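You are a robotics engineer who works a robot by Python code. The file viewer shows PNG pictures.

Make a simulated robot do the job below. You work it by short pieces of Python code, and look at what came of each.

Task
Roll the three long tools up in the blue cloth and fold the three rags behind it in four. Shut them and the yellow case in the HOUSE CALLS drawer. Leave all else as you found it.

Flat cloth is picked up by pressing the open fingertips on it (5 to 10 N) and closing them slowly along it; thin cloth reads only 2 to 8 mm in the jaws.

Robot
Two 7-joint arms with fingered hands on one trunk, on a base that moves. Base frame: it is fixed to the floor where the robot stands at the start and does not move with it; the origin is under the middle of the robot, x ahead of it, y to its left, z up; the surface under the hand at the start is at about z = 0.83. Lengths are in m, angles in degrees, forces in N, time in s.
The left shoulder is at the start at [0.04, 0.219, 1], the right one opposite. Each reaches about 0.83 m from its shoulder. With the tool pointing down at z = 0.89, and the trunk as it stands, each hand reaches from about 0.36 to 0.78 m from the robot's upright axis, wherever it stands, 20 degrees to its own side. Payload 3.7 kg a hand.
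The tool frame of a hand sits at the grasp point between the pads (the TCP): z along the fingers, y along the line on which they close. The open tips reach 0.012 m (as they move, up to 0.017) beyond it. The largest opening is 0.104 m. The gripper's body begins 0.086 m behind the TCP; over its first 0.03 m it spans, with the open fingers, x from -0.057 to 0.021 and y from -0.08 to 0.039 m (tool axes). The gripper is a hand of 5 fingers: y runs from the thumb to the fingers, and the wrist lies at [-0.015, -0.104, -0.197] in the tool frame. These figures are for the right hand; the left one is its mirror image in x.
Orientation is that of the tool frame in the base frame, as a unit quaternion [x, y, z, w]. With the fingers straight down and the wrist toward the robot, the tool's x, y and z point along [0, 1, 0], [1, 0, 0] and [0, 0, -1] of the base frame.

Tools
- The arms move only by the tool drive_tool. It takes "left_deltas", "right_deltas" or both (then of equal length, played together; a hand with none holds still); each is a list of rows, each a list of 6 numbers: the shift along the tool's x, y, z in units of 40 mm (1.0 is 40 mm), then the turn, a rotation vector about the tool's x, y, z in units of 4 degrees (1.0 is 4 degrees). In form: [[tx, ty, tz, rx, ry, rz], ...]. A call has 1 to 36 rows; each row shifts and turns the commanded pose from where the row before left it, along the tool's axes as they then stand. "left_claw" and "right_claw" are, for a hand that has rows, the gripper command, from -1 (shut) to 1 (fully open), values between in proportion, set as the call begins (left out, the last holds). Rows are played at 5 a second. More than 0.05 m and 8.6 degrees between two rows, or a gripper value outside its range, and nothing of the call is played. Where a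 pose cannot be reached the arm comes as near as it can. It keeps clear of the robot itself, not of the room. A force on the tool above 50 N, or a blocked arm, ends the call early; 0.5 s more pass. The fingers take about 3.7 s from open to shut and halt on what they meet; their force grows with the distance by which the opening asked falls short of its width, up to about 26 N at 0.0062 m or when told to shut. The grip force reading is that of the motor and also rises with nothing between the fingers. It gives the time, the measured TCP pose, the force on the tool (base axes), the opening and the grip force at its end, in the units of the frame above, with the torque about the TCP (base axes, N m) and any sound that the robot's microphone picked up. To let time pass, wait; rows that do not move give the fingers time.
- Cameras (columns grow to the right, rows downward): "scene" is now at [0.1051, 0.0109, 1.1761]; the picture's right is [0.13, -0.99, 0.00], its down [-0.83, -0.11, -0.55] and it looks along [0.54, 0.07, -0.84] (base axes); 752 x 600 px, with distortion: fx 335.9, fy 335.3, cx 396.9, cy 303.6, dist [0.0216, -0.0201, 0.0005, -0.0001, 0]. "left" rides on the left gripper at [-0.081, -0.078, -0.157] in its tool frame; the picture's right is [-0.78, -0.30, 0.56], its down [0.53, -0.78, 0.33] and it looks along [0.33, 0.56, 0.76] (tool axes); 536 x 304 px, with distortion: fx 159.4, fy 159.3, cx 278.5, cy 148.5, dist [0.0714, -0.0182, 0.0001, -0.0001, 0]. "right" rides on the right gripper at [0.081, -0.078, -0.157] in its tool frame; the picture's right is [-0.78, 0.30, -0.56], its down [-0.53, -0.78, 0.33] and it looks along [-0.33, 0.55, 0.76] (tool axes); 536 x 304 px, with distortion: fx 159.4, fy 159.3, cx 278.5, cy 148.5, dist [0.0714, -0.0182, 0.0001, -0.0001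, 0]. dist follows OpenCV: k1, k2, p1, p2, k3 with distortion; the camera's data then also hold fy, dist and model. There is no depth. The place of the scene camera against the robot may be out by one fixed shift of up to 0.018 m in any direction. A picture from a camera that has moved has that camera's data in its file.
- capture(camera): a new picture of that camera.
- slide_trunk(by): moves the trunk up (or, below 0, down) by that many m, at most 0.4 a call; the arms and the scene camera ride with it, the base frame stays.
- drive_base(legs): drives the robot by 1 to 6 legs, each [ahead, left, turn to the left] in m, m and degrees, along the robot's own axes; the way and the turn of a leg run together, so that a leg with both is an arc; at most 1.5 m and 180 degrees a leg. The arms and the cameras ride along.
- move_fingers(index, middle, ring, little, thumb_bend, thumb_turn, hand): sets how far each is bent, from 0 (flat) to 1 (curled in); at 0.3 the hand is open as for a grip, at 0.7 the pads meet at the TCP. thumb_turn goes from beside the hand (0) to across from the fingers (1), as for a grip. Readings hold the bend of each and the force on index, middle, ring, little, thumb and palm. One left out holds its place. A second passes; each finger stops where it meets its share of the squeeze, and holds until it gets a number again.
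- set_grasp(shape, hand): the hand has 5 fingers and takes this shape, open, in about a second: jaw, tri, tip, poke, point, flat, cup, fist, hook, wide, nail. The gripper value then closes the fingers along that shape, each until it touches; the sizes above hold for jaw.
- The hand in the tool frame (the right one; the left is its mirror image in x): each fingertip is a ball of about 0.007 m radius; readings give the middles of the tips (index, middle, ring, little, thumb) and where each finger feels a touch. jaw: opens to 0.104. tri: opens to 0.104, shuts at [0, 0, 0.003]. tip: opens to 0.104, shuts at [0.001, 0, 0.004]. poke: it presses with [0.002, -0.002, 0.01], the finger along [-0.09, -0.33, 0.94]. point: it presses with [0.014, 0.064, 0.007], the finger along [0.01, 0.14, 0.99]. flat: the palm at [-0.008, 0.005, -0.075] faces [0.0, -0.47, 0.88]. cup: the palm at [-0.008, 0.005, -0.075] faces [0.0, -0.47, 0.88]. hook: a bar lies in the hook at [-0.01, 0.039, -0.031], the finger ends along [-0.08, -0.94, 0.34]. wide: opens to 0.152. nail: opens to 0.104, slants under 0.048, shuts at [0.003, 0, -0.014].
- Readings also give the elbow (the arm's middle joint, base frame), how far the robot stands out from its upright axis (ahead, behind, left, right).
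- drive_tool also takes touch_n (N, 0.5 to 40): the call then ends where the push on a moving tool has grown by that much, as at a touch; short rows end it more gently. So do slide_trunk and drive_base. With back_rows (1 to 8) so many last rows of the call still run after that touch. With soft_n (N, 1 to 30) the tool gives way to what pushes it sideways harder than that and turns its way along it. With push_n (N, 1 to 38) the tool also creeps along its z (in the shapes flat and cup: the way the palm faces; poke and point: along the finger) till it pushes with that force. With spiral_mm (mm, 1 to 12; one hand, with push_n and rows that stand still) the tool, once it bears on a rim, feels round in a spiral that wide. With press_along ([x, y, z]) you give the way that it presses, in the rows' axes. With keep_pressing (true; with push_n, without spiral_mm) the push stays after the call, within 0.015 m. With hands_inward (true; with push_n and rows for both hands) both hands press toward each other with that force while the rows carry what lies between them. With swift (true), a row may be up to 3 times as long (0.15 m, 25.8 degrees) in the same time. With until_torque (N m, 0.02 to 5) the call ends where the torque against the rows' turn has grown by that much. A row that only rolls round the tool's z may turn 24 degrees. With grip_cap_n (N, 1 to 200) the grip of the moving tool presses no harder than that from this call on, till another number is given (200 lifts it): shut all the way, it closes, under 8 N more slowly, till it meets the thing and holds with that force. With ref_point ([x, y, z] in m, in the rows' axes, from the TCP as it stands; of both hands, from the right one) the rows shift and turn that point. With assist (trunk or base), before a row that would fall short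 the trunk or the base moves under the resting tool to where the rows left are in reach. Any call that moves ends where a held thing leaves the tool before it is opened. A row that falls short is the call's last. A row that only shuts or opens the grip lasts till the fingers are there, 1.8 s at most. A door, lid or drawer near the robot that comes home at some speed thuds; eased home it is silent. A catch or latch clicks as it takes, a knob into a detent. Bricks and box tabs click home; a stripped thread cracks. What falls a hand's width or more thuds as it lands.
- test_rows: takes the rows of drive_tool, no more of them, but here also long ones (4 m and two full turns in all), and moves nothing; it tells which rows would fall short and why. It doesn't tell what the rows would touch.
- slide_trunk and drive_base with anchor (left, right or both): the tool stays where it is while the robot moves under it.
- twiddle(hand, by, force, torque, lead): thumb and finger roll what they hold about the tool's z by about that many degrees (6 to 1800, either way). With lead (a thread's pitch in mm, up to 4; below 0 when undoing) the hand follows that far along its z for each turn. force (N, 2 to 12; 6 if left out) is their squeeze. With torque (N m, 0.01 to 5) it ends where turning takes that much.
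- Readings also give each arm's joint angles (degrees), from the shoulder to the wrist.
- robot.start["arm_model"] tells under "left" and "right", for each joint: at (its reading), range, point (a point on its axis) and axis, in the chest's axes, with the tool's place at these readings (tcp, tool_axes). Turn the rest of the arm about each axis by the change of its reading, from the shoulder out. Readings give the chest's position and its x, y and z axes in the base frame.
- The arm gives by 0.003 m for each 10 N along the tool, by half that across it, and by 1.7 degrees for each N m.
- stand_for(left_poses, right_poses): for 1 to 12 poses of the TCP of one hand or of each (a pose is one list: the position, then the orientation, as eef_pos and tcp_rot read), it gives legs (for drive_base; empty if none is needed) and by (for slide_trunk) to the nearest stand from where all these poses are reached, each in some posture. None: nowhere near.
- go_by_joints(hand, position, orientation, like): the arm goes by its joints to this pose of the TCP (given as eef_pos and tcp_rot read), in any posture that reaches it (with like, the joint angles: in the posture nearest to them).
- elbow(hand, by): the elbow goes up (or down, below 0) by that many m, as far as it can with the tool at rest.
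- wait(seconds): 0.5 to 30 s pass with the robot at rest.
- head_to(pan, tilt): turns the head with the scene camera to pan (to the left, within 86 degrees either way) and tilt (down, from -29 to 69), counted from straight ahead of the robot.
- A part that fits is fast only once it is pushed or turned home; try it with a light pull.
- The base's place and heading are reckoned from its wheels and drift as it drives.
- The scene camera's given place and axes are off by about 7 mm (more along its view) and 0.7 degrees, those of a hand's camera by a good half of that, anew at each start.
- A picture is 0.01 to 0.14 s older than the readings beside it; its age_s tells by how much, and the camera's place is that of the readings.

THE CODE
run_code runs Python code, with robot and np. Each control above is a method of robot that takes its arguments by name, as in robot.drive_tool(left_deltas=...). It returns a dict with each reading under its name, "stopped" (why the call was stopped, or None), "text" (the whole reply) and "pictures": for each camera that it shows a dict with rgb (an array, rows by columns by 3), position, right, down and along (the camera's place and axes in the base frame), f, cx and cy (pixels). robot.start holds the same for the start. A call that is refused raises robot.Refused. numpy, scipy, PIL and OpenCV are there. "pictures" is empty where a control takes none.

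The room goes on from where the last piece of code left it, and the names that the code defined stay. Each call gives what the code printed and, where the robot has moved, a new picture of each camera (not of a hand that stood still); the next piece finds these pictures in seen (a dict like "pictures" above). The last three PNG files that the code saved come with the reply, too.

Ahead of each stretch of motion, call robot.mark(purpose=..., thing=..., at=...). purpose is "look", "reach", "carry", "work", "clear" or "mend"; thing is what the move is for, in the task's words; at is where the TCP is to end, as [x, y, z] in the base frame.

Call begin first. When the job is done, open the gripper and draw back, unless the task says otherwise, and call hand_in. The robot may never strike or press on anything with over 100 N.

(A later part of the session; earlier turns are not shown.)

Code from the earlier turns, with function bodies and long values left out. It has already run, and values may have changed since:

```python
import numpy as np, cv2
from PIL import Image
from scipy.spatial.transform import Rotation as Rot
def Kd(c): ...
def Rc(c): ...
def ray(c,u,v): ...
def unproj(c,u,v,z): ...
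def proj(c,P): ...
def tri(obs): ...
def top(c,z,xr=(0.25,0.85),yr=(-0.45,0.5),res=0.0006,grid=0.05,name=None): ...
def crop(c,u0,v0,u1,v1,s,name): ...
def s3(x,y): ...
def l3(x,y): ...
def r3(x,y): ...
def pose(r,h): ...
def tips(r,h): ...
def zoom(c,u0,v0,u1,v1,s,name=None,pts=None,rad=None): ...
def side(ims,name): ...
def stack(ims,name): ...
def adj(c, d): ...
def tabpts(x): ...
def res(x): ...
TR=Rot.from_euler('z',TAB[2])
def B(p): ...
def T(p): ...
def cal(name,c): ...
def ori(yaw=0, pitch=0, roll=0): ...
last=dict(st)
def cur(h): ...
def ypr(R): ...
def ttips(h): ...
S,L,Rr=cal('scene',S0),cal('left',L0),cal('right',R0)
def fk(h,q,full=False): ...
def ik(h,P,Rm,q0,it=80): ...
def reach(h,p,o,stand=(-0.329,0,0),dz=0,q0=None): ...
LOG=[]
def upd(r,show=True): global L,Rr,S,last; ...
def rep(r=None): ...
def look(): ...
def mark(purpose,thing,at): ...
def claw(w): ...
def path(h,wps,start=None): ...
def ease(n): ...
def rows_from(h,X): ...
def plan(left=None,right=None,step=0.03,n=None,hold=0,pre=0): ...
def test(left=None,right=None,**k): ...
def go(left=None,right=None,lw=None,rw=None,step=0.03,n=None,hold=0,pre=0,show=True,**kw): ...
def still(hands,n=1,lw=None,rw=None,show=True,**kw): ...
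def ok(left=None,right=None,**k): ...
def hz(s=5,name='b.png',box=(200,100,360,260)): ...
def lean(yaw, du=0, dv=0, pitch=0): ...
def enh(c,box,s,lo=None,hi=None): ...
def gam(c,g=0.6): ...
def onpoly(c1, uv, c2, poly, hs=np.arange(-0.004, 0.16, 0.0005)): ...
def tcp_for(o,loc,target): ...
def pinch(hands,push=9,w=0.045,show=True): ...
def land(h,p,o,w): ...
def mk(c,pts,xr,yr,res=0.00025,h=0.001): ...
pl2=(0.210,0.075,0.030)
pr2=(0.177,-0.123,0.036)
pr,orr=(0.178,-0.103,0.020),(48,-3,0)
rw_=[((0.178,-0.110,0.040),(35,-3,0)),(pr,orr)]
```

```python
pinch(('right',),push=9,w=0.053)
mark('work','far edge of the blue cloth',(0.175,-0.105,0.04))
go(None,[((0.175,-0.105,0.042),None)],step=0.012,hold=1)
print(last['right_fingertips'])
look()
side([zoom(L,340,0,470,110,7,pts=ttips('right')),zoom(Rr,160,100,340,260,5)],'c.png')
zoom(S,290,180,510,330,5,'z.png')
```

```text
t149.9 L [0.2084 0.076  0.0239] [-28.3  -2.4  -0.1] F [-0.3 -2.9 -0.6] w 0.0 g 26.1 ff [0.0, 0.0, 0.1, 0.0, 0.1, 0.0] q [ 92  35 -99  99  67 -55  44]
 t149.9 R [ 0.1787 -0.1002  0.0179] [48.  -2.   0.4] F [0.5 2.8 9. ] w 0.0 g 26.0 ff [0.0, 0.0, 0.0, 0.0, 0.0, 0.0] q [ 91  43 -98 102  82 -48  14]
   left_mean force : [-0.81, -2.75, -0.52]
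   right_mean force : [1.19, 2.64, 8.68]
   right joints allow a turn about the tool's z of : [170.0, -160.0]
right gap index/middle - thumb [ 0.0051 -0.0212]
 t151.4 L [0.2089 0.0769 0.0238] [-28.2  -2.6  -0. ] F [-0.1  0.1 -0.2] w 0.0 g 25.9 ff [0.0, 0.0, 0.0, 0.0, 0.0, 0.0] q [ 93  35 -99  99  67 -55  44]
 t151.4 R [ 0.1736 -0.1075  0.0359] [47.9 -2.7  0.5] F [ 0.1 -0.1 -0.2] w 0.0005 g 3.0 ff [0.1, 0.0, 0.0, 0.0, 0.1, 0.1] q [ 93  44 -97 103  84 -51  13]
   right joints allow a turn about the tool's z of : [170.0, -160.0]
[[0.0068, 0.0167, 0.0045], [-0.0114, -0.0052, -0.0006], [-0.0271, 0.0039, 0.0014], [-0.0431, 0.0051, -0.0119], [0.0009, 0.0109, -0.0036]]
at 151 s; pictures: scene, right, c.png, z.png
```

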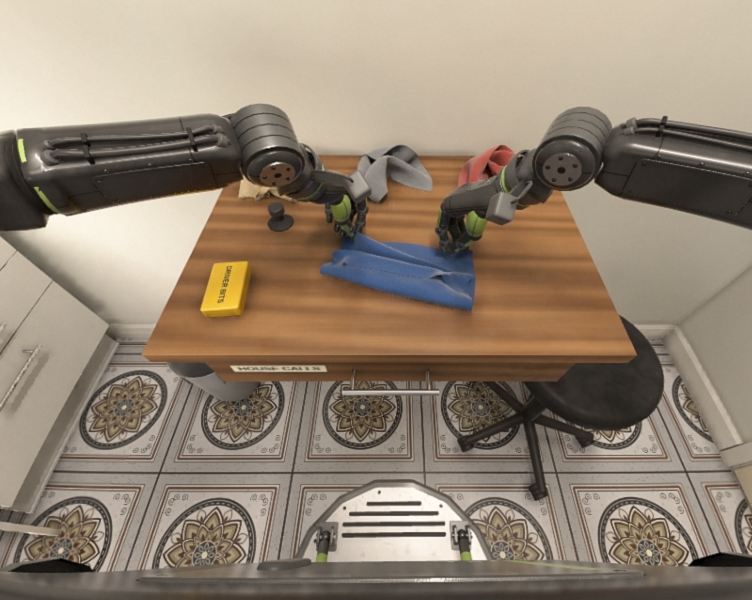

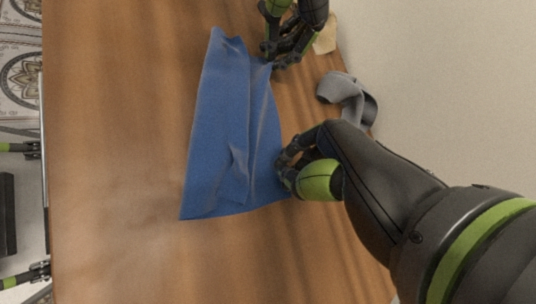

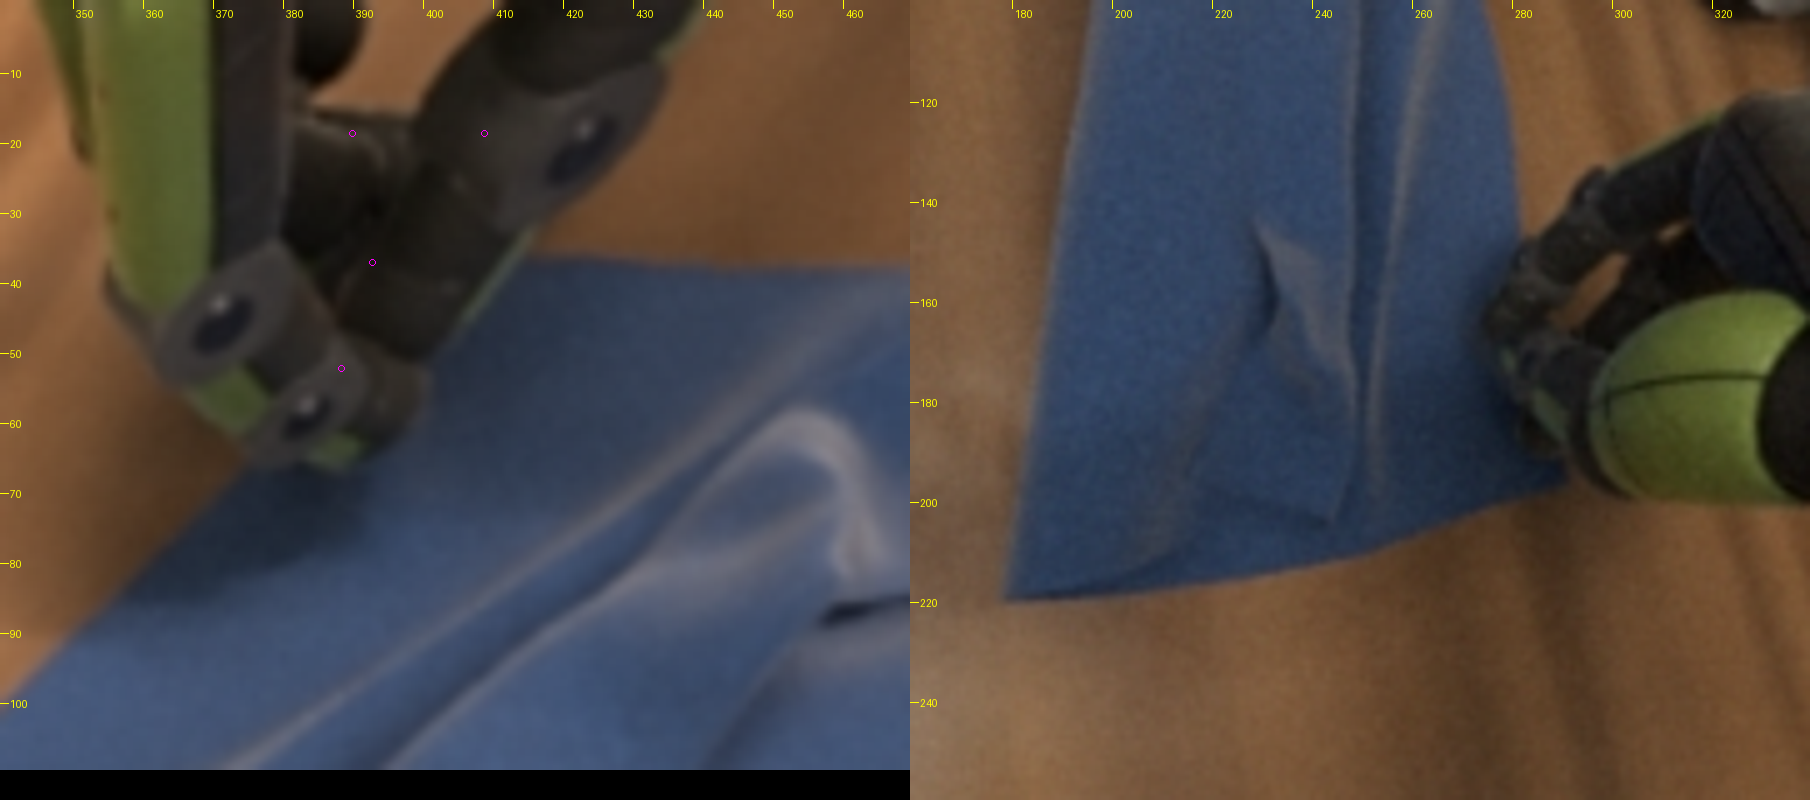

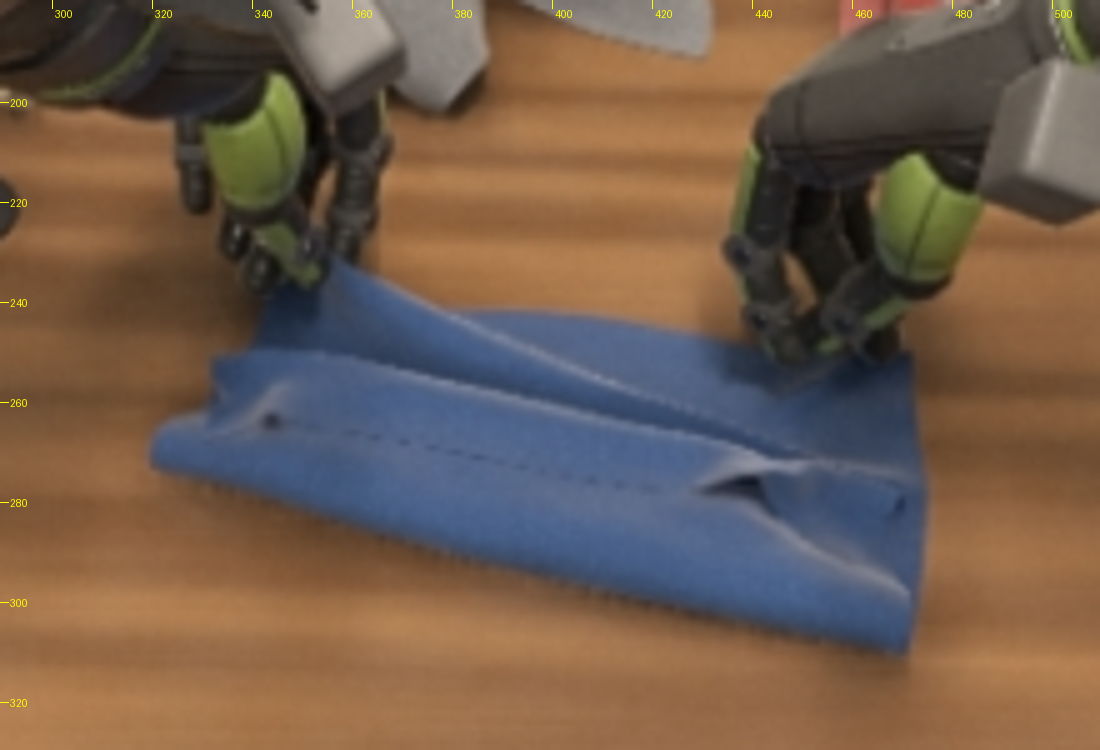

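```python
print(len(LOG))
for t in LOG[-4:-1]:
    print(t); print('-----')
print(last.keys())
```

```text
63
t: 143.2
left_eef_pos: [0.5598, 0.0904, 0.854]
left_tcp_rot: [0.897, 0.442, -0.01, -0.02]
left_wrist_force: [0.1, 0.2, 0.0]
left_wrist_torque: [-0.04, 0.03, -0.01]
left_width: 0.0
left_finger_force: 26.1
left_shape: jaw
left_bend: [0.6, 0.74, 0.7, 0.7, 0.7, 1.0]
left_finger forces: [0.0, 0.0, 0.0, 0.0, 0.1, 0.0]
left_fingertips: [[-0.0053, 0.0196, 0.0042], [0.0098, -0.0052, -0.0008], [0.0282, 0.0073, 0.0007], [0.0422, 0.0085, -0.0116], [-0.0014, 0.0086, -0.0007]]
left_joint angles: [92.6, 35.3, -98.9, 99.0, 67.3, -55.4, 44.4]
left_elbow: [0.3861, 0.433, 1.096]
right_eef_pos: [0.5001, -0.0814, 0.8502]
right_tcp_rot: [0.436, 0.9, -0.022, -0.014]
right_wrist_force: [0.3, -0.5, 0.0]
right_wrist_torque: [0.06, 0.04, 0.03]
right_width: 0.0527
right_finger_force: 0.1
right_shape: jaw
right_bend: [0.5, 0.5, 0.5, 0.5, 0.52, 1.0]
right_finger forces: [0.0, 0.1, 0.0, 0.1, 0.1, 0.0]
right_fingertips: [[0.0062, 0.0334, 0.0039], [-0.0114, 0.0333, 0.0042], [-0.0261, 0.0338, -0.0006], [-0.0438, 0.035, -0.0121], [0.0004, -0.0339, 0.003]]
right_joint angles: [92.0, 42.8, -98.6, 101.7, 82.0, -49.3, 14.5]
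right_elbow: [0.2291, -0.3581, 1.092]
right joints allow a turn about the tool's z of: [170.0, -160.0]
trunk travel left (down, up): [-0.326, 0.145]
robot x, y, heading: [0.0157, 0.1, -9.4]
stands out: [0.6, 0.39, 0.45, 0.49]
chest position: [0.0193, 0.1027, 1.0861]
chest axes: [[0.9863, -0.1652, -0.0025], [0.1652, 0.9863, 0.0003], [0.0024, -0.0007, 1.0]]
head pan, tilt: [0.0, 54.9]
-----
t: 145.3
left_eef_pos: [0.5596, 0.0905, 0.8539]
left_tcp_rot: [0.897, 0.442, -0.01, -0.02]
left_wrist_force: [0.0, 0.2, -0.1]
left_mean force: [0.09, 0.18, -0.04]
left_wrist_torque: [-0.04, 0.02, -0.01]
left_width: 0.0
left_finger_force: 26.2
left_shape: jaw
left_bend: [0.6, 0.74, 0.7, 0.7, 0.7, 1.0]
left_finger forces: [0.0, 0.1, 0.0, 0.1, 0.0, 0.1]
left_fingertips: [[-0.0053, 0.0196, 0.0042], [0.0098, -0.0052, -0.0008], [0.0282, 0.0073, 0.0007], [0.0422, 0.0085, -0.0116], [-0.0014, 0.0086, -0.0007]]
left_joint angles: [92.5, 35.2, -98.9, 98.8, 67.3, -55.4, 44.3]
left_elbow: [0.387, 0.433, 1.095]
right_eef_pos: [0.5012, -0.0812, 0.8484]
right_tcp_rot: [0.434, 0.901, -0.015, -0.009]
right_wrist_force: [0.5, -0.7, 7.5]
right_mean force: [0.36, -0.68, 6.3]
right_wrist_torque: [0.17, -0.16, -0.01]
right_width: 0.0524
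right_finger_force: 0.1
right_shape: jaw
right_bend: [0.51, 0.51, 0.5, 0.5, 0.52, 1.0]
right_finger forces: [0.1, 0.0, 0.1, 0.1, 0.0, 0.1]
right_fingertips: [[0.006, 0.032, 0.0035], [-0.0112, 0.0324, 0.0024], [-0.0261, 0.0338, -0.0006], [-0.0438, 0.035, -0.0121], [0.0001, -0.0339, 0.0043]]
right_joint angles: [91.3, 43.2, -98.4, 101.8, 81.4, -48.1, 14.0]
right_elbow: [0.2279, -0.3599, 1.0892]
right joints allow a turn about the tool's z of: [170.0, -160.0]
trunk travel left (down, up): [-0.326, 0.145]
robot x, y, heading: [0.0157, 0.1, -9.4]
stands out: [0.6, 0.39, 0.45, 0.49]
chest position: [0.0183, 0.1031, 1.0862]
chest axes: [[0.9863, -0.1652, -0.0016], [0.1652, 0.9863, 0.0002], [0.0015, -0.0005, 1.0]]
head pan, tilt: [0.0, 54.9]
-----
t: 149.9
left_eef_pos: [0.559, 0.0898, 0.8539]
left_tcp_rot: [0.897, 0.441, -0.01, -0.018]
left_wrist_force: [-0.8, -2.8, -0.6]
left_mean force: [-0.81, -2.75, -0.52]
left_wrist_torque: [-0.04, 0.06, -0.04]
left_width: 0.0
left_finger_force: 26.1
left_shape: jaw
left_bend: [0.6, 0.74, 0.7, 0.7, 0.7, 1.0]
left_finger forces: [0.0, 0.0, 0.1, 0.0, 0.1, 0.0]
left_fingertips: [[-0.0053, 0.0196, 0.0042], [0.0098, -0.0052, -0.0008], [0.0282, 0.0073, 0.0007], [0.0422, 0.0085, -0.0116], [-0.0014, 0.0086, -0.0007]]
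left_joint angles: [92.5, 35.2, -98.9, 98.8, 67.3, -55.3, 44.3]
left_elbow: [0.3872, 0.432, 1.0948]
right_eef_pos: [0.5013, -0.0793, 0.8479]
right_tcp_rot: [0.433, 0.901, -0.014, -0.011]
right_wrist_force: [0.9, 2.7, 9.0]
right_mean force: [1.19, 2.64, 8.68]
right_wrist_torque: [0.22, -0.07, 0.04]
right_width: 0.0
right_finger_force: 26.0
right_shape: jaw
right_bend: [0.61, 0.74, 0.71, 0.71, 0.7, 1.0]
right_finger forces: [0.0, 0.0, 0.0, 0.0, 0.0, 0.0]
right_fingertips: [[0.0051, 0.0189, 0.0042], [-0.0099, -0.0074, 0.0002], [-0.0271, 0.0039, 0.0014], [-0.0431, 0.0051, -0.0119], [0.0015, 0.0138, -0.0025]]
right_joint angles: [91.1, 43.0, -98.3, 101.6, 81.6, -48.0, 13.9]
right_elbow: [0.2288, -0.3591, 1.089]
right joints allow a turn about the tool's z of: [170.0, -160.0]
trunk travel left (down, up): [-0.326, 0.145]
robot x, y, heading: [0.0157, 0.1, -9.4]
stands out: [0.6, 0.39, 0.45, 0.49]
chest position: [0.0181, 0.1033, 1.0862]
chest axes: [[0.9863, -0.1652, -0.0014], [0.1652, 0.9863, 0.0001], [0.0013, -0.0003, 1.0]]
head pan, tilt: [0.0, 54.9]
-----
dict_keys(['stopped', 'text', 't', 'left_eef_pos', 'left_tcp_rot', 'left_wrist_force', 'left_wrist_torque', 'left_width', 'left_finger_force', 'left_shape', 'left_bend', 'left_finger forces', 'left_fingertips', 'left_joint angles', 'left_elbow', 'right_eef_pos', 'right_tcp_rot', 'right_wrist_force', 'right_wrist_torque', 'right_width', 'right_finger_force', 'right_shape', 'right_bend', 'right_finger forces', 'right_fingertips', 'right_joint angles', 'right_elbow', 'trunk travel left (down, up)', 'robot x, y, heading', 'stands out', 'chest position', 'chest axes', 'head pan, tilt', 'pictures', 'arm_model', 'taken', "left joints allow a turn about the tool's z of", "right joints allow a turn about the tool's z of", 'right_touch',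 'stopped in row 8 (right hand)', 'left_mean force', 'left_touch', 'right_mean force', 'stopped in row 9 (right hand)', 'left hand out of reach, approached as far as the arm can', 'stopped in row 11 (left hand)'])
at 151 s; pictures: none, as the robot has not moved
```

```python
import ast,re
def parse(t):
    d={}
    for ln in t.split('\n'):
        if ': ' in ln:
            k,v=ln.split(': ',1)
            try: d[k]=ast.literal_eval(v)
            except: d[k]=v
    return d
DL=[parse(t) for t in LOG]
def loadpos(d0,d1,h):
    F=np.array(d1[h+'_wrist_force'])-d0[h+'_wrist_force']; Tq=np.array(d1[h+'_wrist_torque'])-d0[h+'_wrist_torque']
    R=Rot.from_quat(d1[h+'_tcp_rot']); F=R.inv().apply(F);Tq=R.inv().apply(Tq)
    z=0.011
    # tau = r x F, r=(x,y,z)
    y=(Tq[0]+z*F[1])/F[2]; x=(z*F[0]-Tq[1])/F[2]
    return np.round([x,y],4),np.round(F,1)
for i in range(1,len(DL)):
    for h in ('left','right'):
        d0,d1=DL[i-1],DL[i]
        if d1[h+'_wrist_force'][2]-d0[h+'_wrist_force'][2]>3.5 and d1[h+'_width']>0.01:
            R=TR.inv()*Rot.from_quat(d1[h+'_tcp_rot'])
            nx=[DL[j][h+'_finger_force'] for j in range(i+1,min(i+4,len(DL)))]
            print(i,d1['t'],h,'w',d1[h+'_width'],'ypr',ypr(R),'h',round(d1[h+'_eef_pos'][2]-0.83,4),loadpos(d0,d1,h),nx)
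```

```text
19 53.2 left w 0.03 ypr [-25.    0.1   0.1] h 0.0087 (array([ 0.0089, -0.0218]), array([-0.1, -0.5, -6.5])) [25.5, 25.3, 0.2]
19 53.2 right w 0.0308 ypr [25.1  0.1  0.2] h 0.0156 (array([-0.0038, -0.0074]), array([ 0.5, -0.2, -6.1])) [26.0, 26.1, 25.8]
24 60.6 left w 0.0313 ypr [-24.6  -1.8   0. ] h 0.009 (array([-0.0013,  0.0256]), array([ 0.6, -0.6, -5.9])) [25.9, 26.0, 26.1]
43 103.8 left w 0.0297 ypr [-25.   -2.1  -0.2] h 0.0087 (array([-0.0037,  0.0247]), array([-0.1, -0.1, -7.7])) [25.6, 2.5, 0.0]
47 111.2 left w 0.0454 ypr [-29.6  -1.4  -0.2] h 0.0089 (array([-0.0072,  0.0331]), array([-0.2, -0.6, -8.8])) [25.7, 25.5, 26.0]
56 135.2 left w 0.0421 ypr [-28.2  -1.7  -0.1] h 0.0078 (array([-0.0009,  0.0268]), array([-0.1, -0.5, -8.4])) [25.9, 26.3, 26.1]
56 135.2 right w 0.0394 ypr [14.1 -1.8 -0.2] h 0.0174 (array([0.0004, 0.031 ]), array([-0.6,  0.1, -8.7])) [26.5, 20.5, 0.1]
60 145.3 right w 0.0524 ypr [47.9 -2.   0.2] h 0.0184 (array([-0.0046,  0.0304]), array([-0.3, -0.2, -7.5])) [26.0, 3.0]
at 151 s; pictures: none, as the robot has not moved
```

```python
pr,orr=(0.179,-0.107,0.020),(34,0,0)
w=0.048
f=np.array([[0.0062,w/2+0.007,0.004],[-0.0114,w/2+0.007,0.004],[-0.027,w/2+0.007,0],[0,-w/2-0.0075,0.003]])
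Bq=np.array(pr)+ori(*orr).apply(f)
side([mk(Rr,Bq,(0.06,0.26),(-0.19,-0.02)),mk(S,Bq,(0.06,0.26),(-0.19,-0.02)),mk(L,Bq,(0.06,0.26),(-0.19,-0.02))],'a.png')
```

```text
at 151 s; pictures: none, as the robot has not moved
```

View a.png

```text
The path a.png is not an absolute path, it should start with `/`. Maybe you meant /a.png?
```

```python
side([mk(Rr,Bq,(0.06,0.26),(-0.19,-0.02),0.00033),mk(S,Bq,(0.06,0.26),(-0.19,-0.02),0.00033),mk(L,Bq,(0.06,0.26),(-0.19,-0.02),0.00033)],'a.png')
import os;print(os.getcwd())
```

```text
/workdir/runs/start0
at 151 s; pictures: a.png
```

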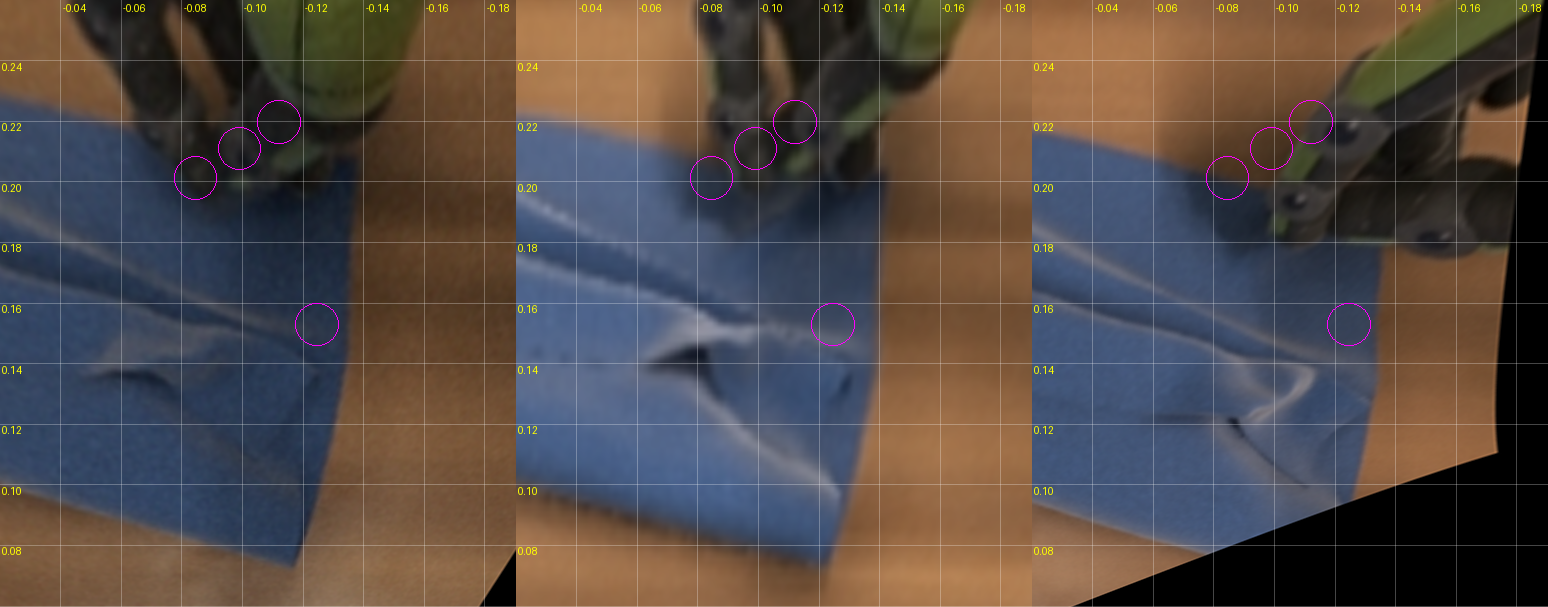

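```python
def pinch2(hands,push=9,w=0.045,show=True,tol=0.55):
    d0=dict(last)
    still(hands,n=3,push_n=push,show=False)
    for it in range(2):
        a={};need=False
        for h in hands:
            (x,y),F=loadpos(d0,last,h); half=last[h+'_width']/2+0.0075
            print(h,'load at',x,y,'of',round(half,3),F,ypr(cur(h)[1]))
            rx=0.
            if abs(y)>tol*half: rx=np.sign(y)*1.0; need=True
            # load on fingers (y>0): turn so that the fingers' side rises
            a[h+'_deltas']=[[0,0,0,-rx/4,0,0],[0.]*6]
        if not need: break
        r=robot.drive_tool(**a,push_n=push); LOG.append(r['text']); upd(r,False)
    k={('lw' if h=='left' else 'rw'):0 for h in hands}
    r=still(hands,n=int(w/0.028*5)+2,push_n=push,show=show,**k)
    for h in hands:
        f=np.array(last[h+'_fingertips']); print(h,'gap index/middle - thumb',np.round(f[:2,1]-f[4,1],4),'thumb',f[4])
    return r
print(ypr(ori(36,0,0)*Rot.from_rotvec([-1,0,0],degrees=True)))
mark('mend','far right corner of the blue cloth',(0.176,-0.109,0.018))
go(None,[((0.176,-0.109,0.038),(40,-1,0)),((0.176,-0.109,0.020),(36,0,0))],rw=0.047,n=10)
pinch2(('right',),push=9,w=0.047)
look()
side([zoom(L,340,0,470,110,6,pts=ttips('right')),zoom(Rr,160,100,340,260,4)],'c.png')
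zoom(S,290,180,510,330,5,'z.png')
```

```text
[36.  1.  0.]
 t154.0 L [0.2089 0.0769 0.0234] [-28.2  -2.6  -0. ] F [ 0.1 -0.4 -0.1] w 0.0 g 25.8 ff [0.1, 0.1, 0.0, 0.1, 0.1, 0.1] q [ 92  35 -99  99  67 -55  44]
 t154.0 R [ 0.1765 -0.1089  0.0201] [36.1 -0.5 -0.1] F [ 0.2 -0.2  0. ] w 0.0475 g 0.1 ff [0.1, 0.0, 0.0, 0.0, 0.0, 0.1] q [ 92  45 -99 108  68 -50  35]
   right joints allow a turn about the tool's z of : [150.0, -180.0]
right load at 0.0005 0.0081 of 0.031 [-0.4 -0.6 -9.1] [36.1 -0.1 -0.3]
 t159.5 L [0.2085 0.0766 0.024 ] [-28.2  -2.6  -0. ] F [-0.1 -0.2 -0.2] w 0.0 g 25.8 ff [0.0, 0.0, 0.0, 0.1, 0.0, 0.0] q [ 92  35 -99  99  67 -55  44]
 t159.5 R [ 0.1773 -0.108   0.0161] [35.8  0.4 -0.2] F [-0.1  0.6  7.9] w 0.0 g 25.6 ff [5.4, 0.0, 0.0, 0.0, 0.0, 0.0] q [ 91  45 -99 108  67 -49  36]
   left_mean force : [-0.18, -0.28, -0.18]
   right_mean force : [-0.73, 0.5, 8.45]
   right_touch : [[0.008, 0.0143, 0.0114], None, None, None, None]
   right joints allow a turn about the tool's z of : [150.0, -180.0]
right gap index/middle - thumb [ 0.0104 -0.0102] thumb [ 0.0019  0.0031 -0.0002]
at 160 s; pictures: scene, right, c.png, z.png
```

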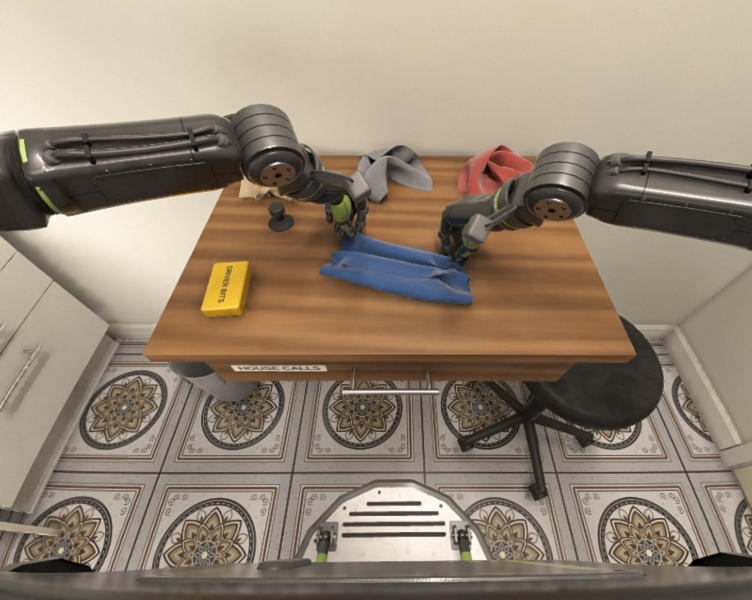

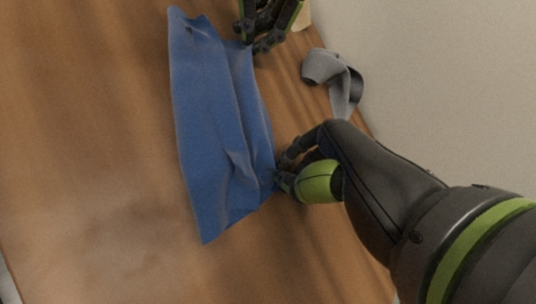

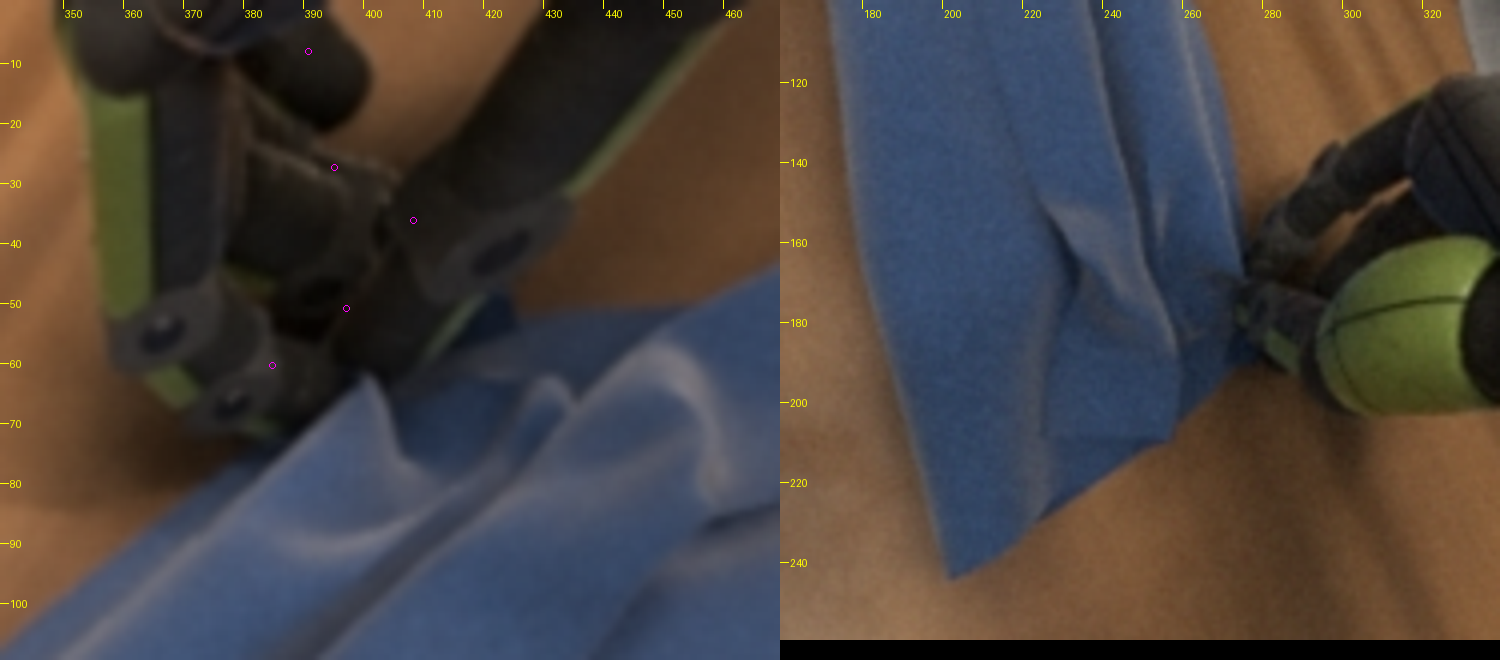

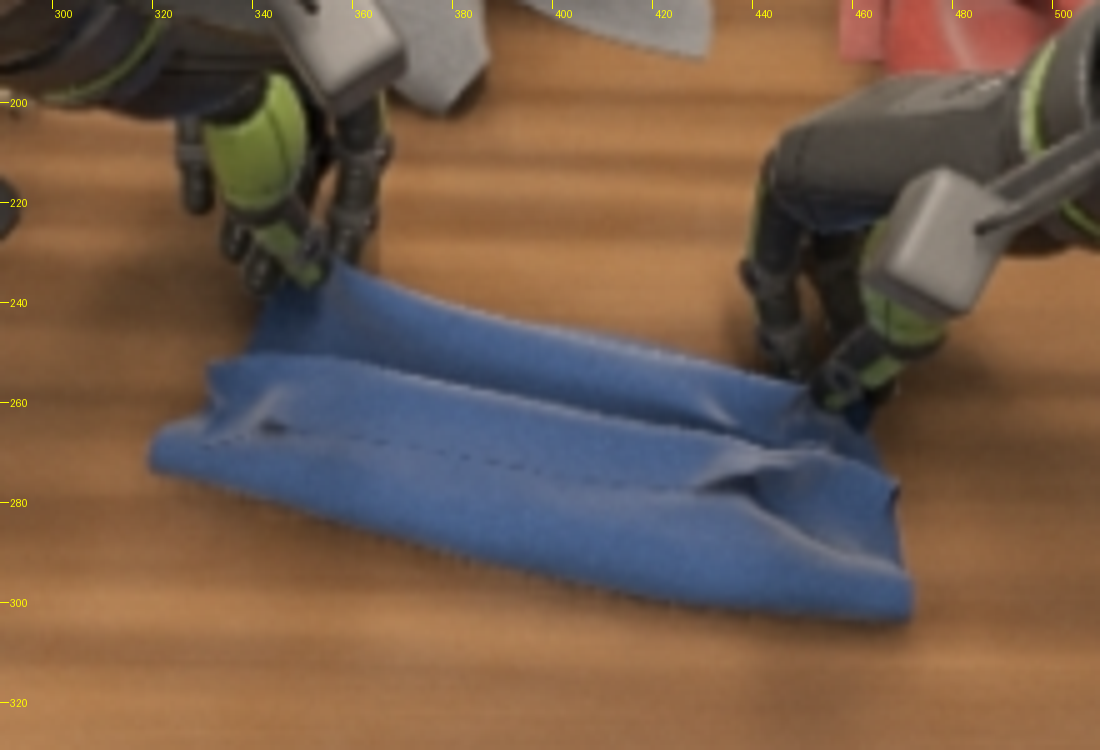

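```python
lw_=[((0.200,0.080,0.048),lean(-28,5,0)),((0.165,0.088,0.072),lean(-28,14,0)),((0.125,0.094,0.070),lean(-28,22,0))]
rw_=[((0.170,-0.110,0.046),lean(34,5,0)),((0.138,-0.104,0.068),lean(30,14,0)),((0.100,-0.100,0.068),lean(26,22,0))]
mark('work','far edge of the blue cloth',lw_[-1][0])
if ok(lw_,rw_,step=0.016):
    go(lw_,rw_,step=0.016)
look()
side([Image.fromarray(L['rgb']).resize((804,456),Image.BICUBIC),Image.fromarray(Rr['rgb']).resize((804,456),Image.BICUBIC)],'c.png')
zoom(S,290,180,510,330,5,'z.png')
```

```text
t162.2 L [0.125  0.0933 0.0708] [-26.1  19.8   9.9] F [-0.5 -2.7 -0.4] w 0.0 g 26.2 ff [0.1, 0.1, 0.0, 0.0, 0.1, 0.0] q [ 90  49 -99 135  27 -68  71]
 t162.2 R [ 0.0993 -0.0999  0.0635] [24.7 19.4 -9.7] F [0.7 3.1 0.5] w 0.0 g 26.2 ff [0.1, 0.1, 0.0, 0.0, 0.1, 0.0] q [ 86  50 -97 140  24 -73  72]
   left joints allow a turn about the tool's z of : [50.0, -90.0]
   right joints allow a turn about the tool's z of : [90.0, -250.0]
at 162 s; pictures: scene, right, left, c.png, z.png
```

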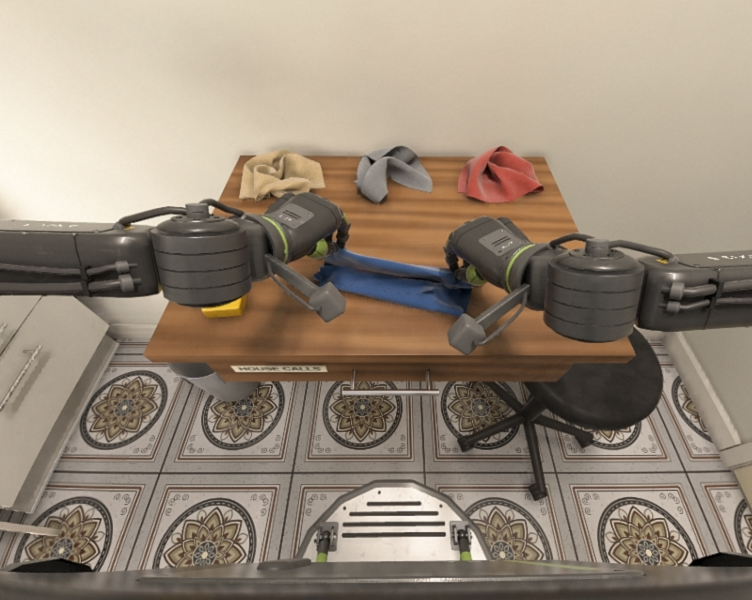

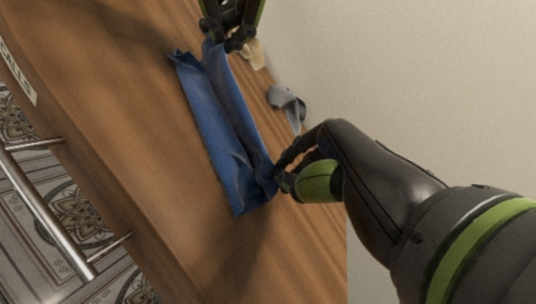

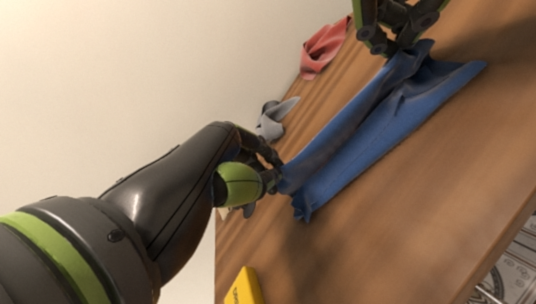

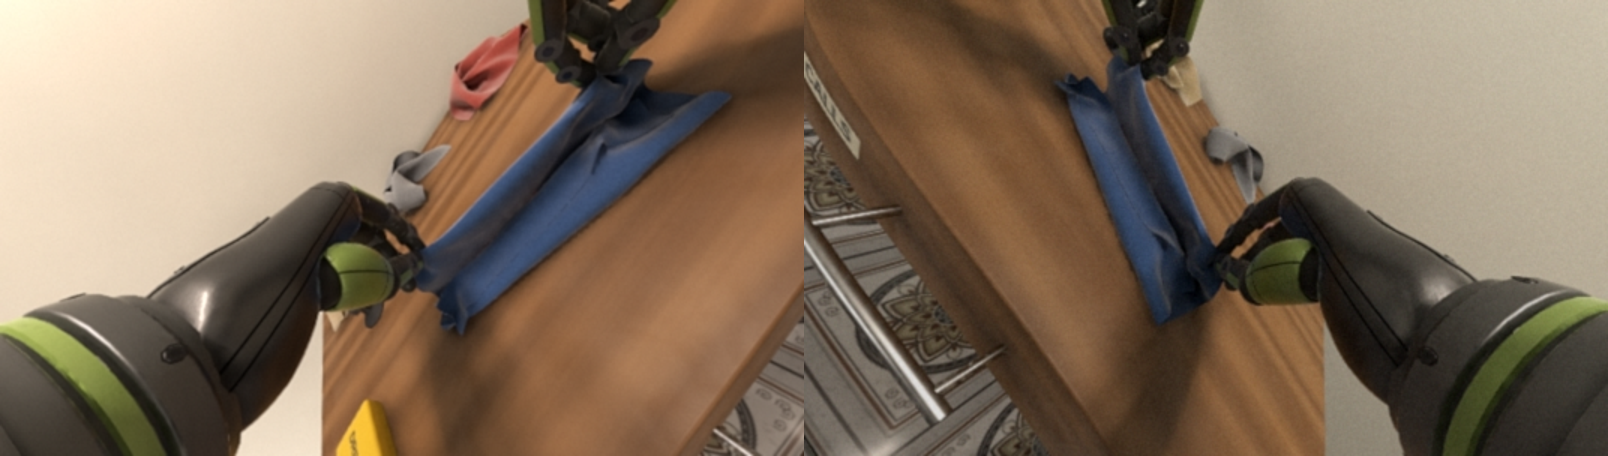

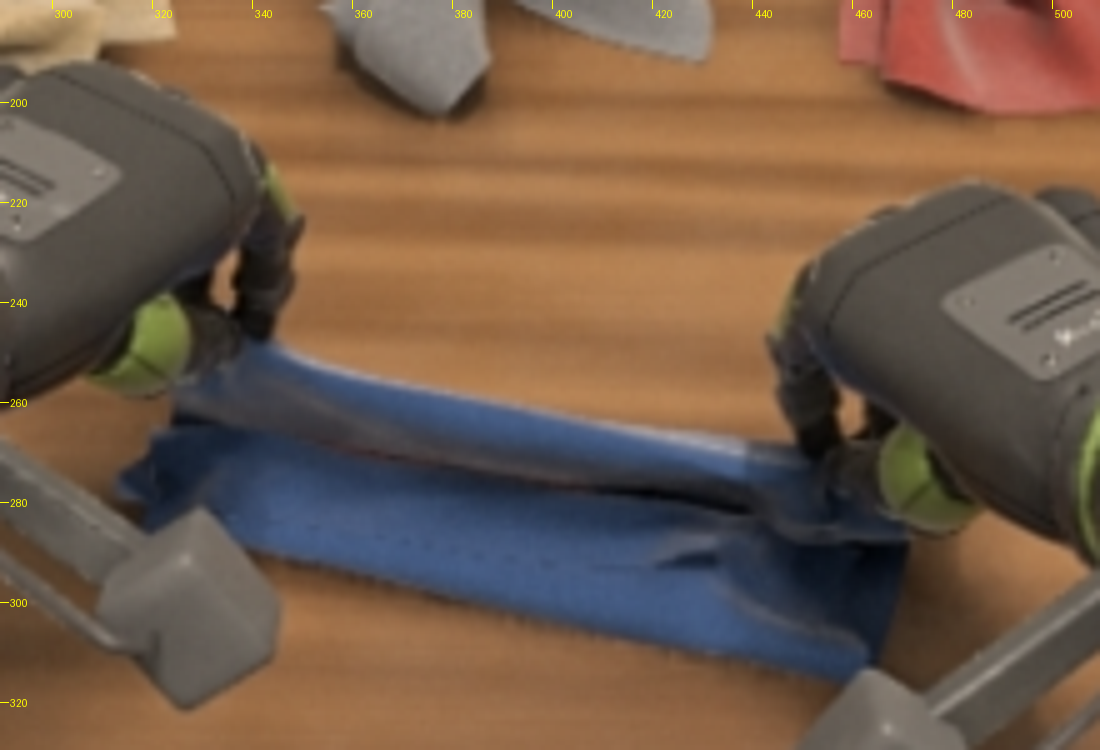

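```python
side([zoom(gam(L,0.7) if isinstance(gam(L,0.7),dict) else L,260,20,500,240,4),zoom(gam(Rr,0.7),150,30,310,230,4)],'c.png')
zoom(gam(S,0.7),305,240,480,325,8,'z.png')
top(S,0.005,(0.02,0.22),(-0.17,0.17),0.00025,0.02,'t.png')
S_f,L_f,R_f=S,L,Rr
```

```text
at 162 s; pictures: c.png, z.png, t.png
```

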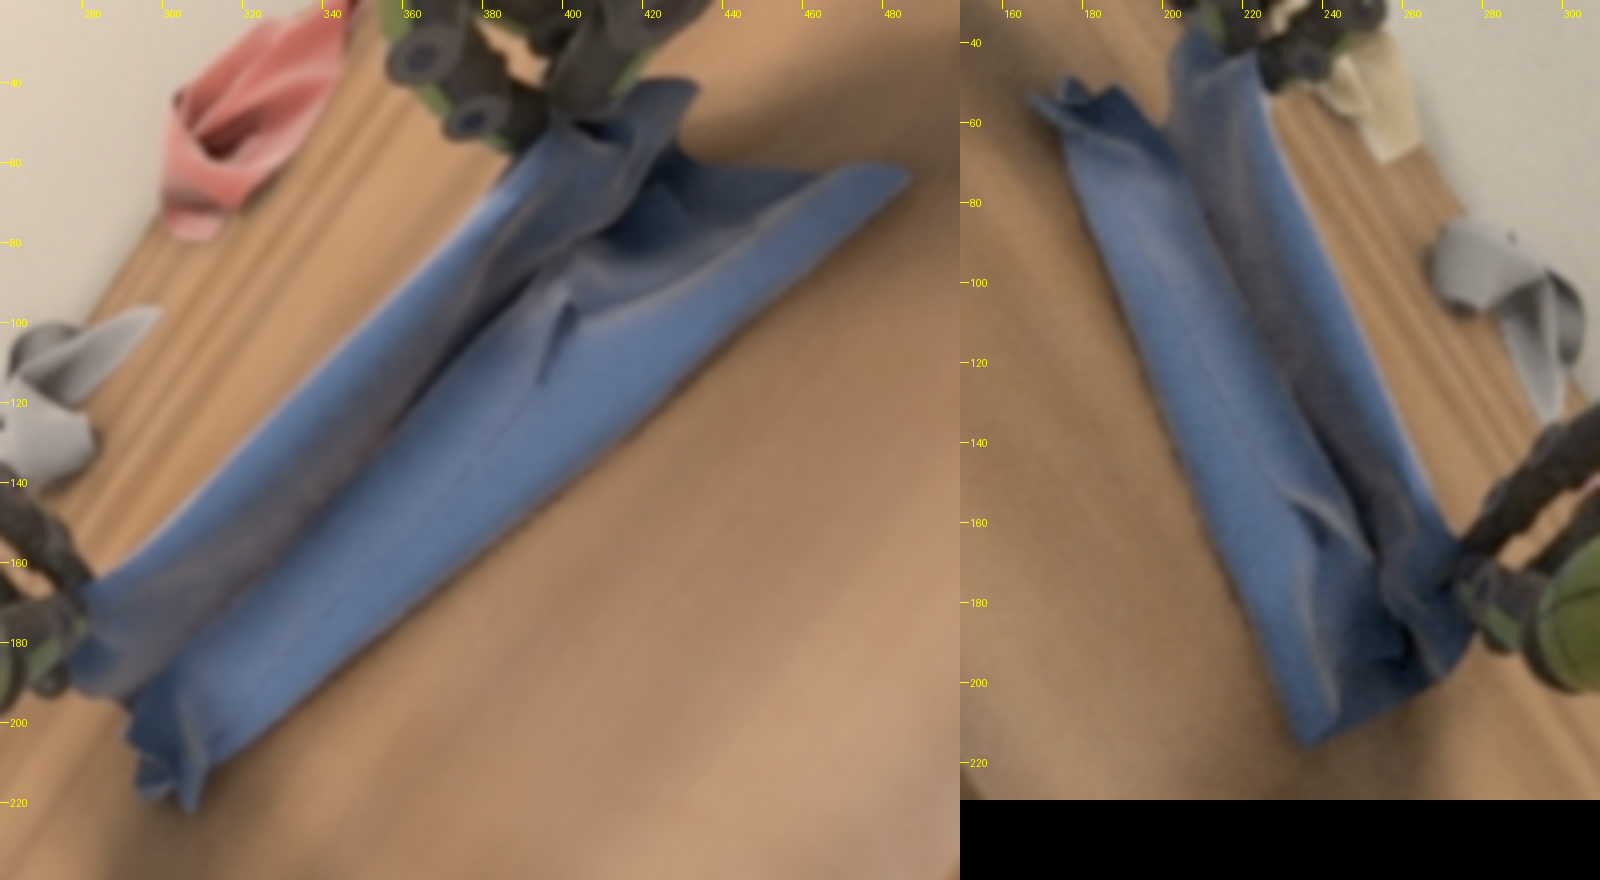

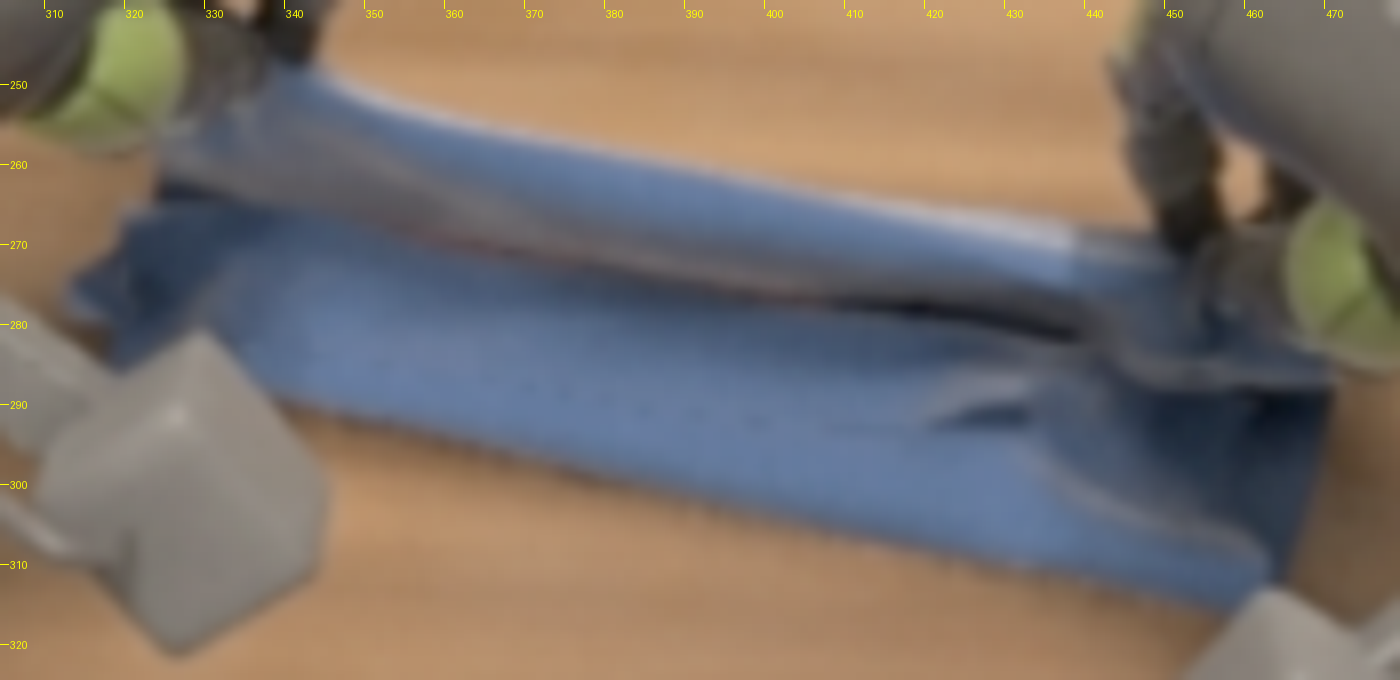

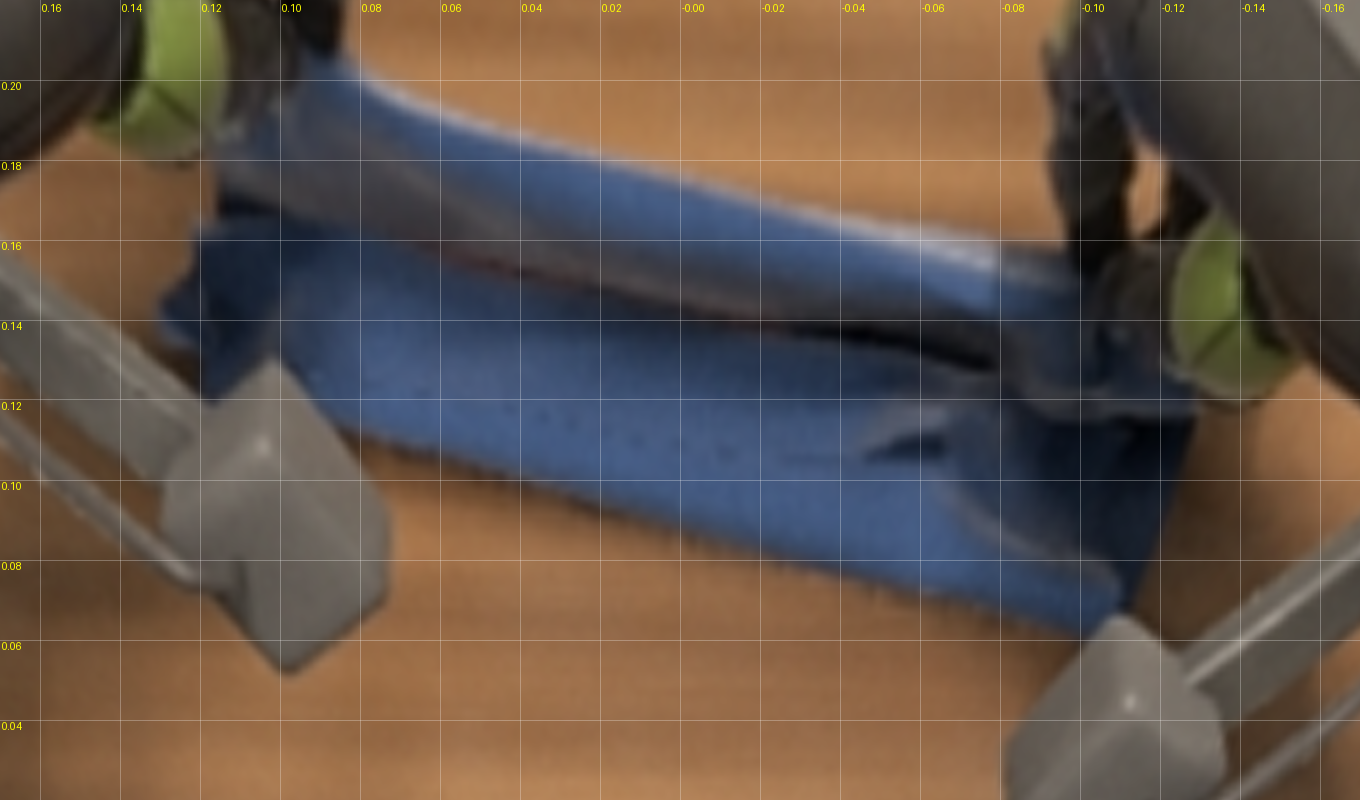

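```python
for du in (22,14,8,0):
  for ur in (0.06,0.045,0.03):
    lw_=[((ur+0.05,0.096,0.052),lean(-28,(22+du)/2,0)),((ur+0.038,0.099,0.024),lean(-28,du,0))]
    rw_=[((ur+0.015,-0.095,0.055),lean(26,(22+du)/2,0)),((ur,-0.090,0.030),lean(26,du,0))]
    t=robot.test_rows(**plan(lw_,rw_,step=0.016))['text']
    print(du,ur,t[:150].replace('\n',' | '))
```

```text
22 0.06 right hand would fall short: row 3, 4 (row 3: joint 4 at its end (1 is at the shoulder); short by 0.007 m and 0.0 degrees; the last pose is in reach w
22 0.045 right hand would fall short: row 3, 4, 5, 7 (row 3: joint 4 at its end (1 is at the shoulder); short by 0.005 m and 0.0 degrees; the last pose is in r
22 0.03 left hand would fall short: row 7 (row 7: joint 4 at its end (1 is at the shoulder); short by 0.011 m and 0.0 degrees; the last pose is in reach with 
14 0.06 every row is in reach | left fingertips at the last pose, as now bent (base frame): [[0.467, 0.114, 0.852], [0.456, 0.142, 0.854], [0.476, 0.149, 0.856]
14 0.045 right hand would fall short: row 4, 5 (row 4: joint 4 at its end (1 is at the shoulder); short by 0.014 m and 1.0 degrees; the last pose is in reach w
14 0.03 right hand would fall short: row 3, 4, 5, 6 (row 3: joint 4 at its end (1 is at the shoulder); short by 0.006 m and 0.0 degrees; the last pose is in r
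8 0.06 every row is in reach | left fingertips at the last pose, as now bent (base frame): [[0.467, 0.114, 0.851], [0.456, 0.142, 0.854], [0.477, 0.149, 0.854]
8 0.045 right hand would fall short: row 5 (row 5: joint 4 at its end (1 is at the shoulder); short by 0.013 m and 3.0 degrees; another posture of the arm rea
8 0.03 right hand would fall short: row 3, 4, 5 (row 3: joint 4 at its end (1 is at the shoulder); short by 0.004 m and 0.0 degrees; the last pose is in reac
0 0.06 every row is in reach | left fingertips at the last pose, as now bent (base frame): [[0.467, 0.115, 0.849], [0.456, 0.142, 0.854], [0.477, 0.15, 0.852],
0 0.045 every row is in reach | left fingertips at the last pose, as now bent (base frame): [[0.452, 0.117, 0.849], [0.441, 0.145, 0.854], [0.462, 0.152, 0.852]
0 0.03 right hand would fall short: row 4 (row 4: joint 4 at its end (1 is at the shoulder); short by 0.012 m and 2.0 degrees; another posture of the arm rea
at 166 s; pictures: scene
```

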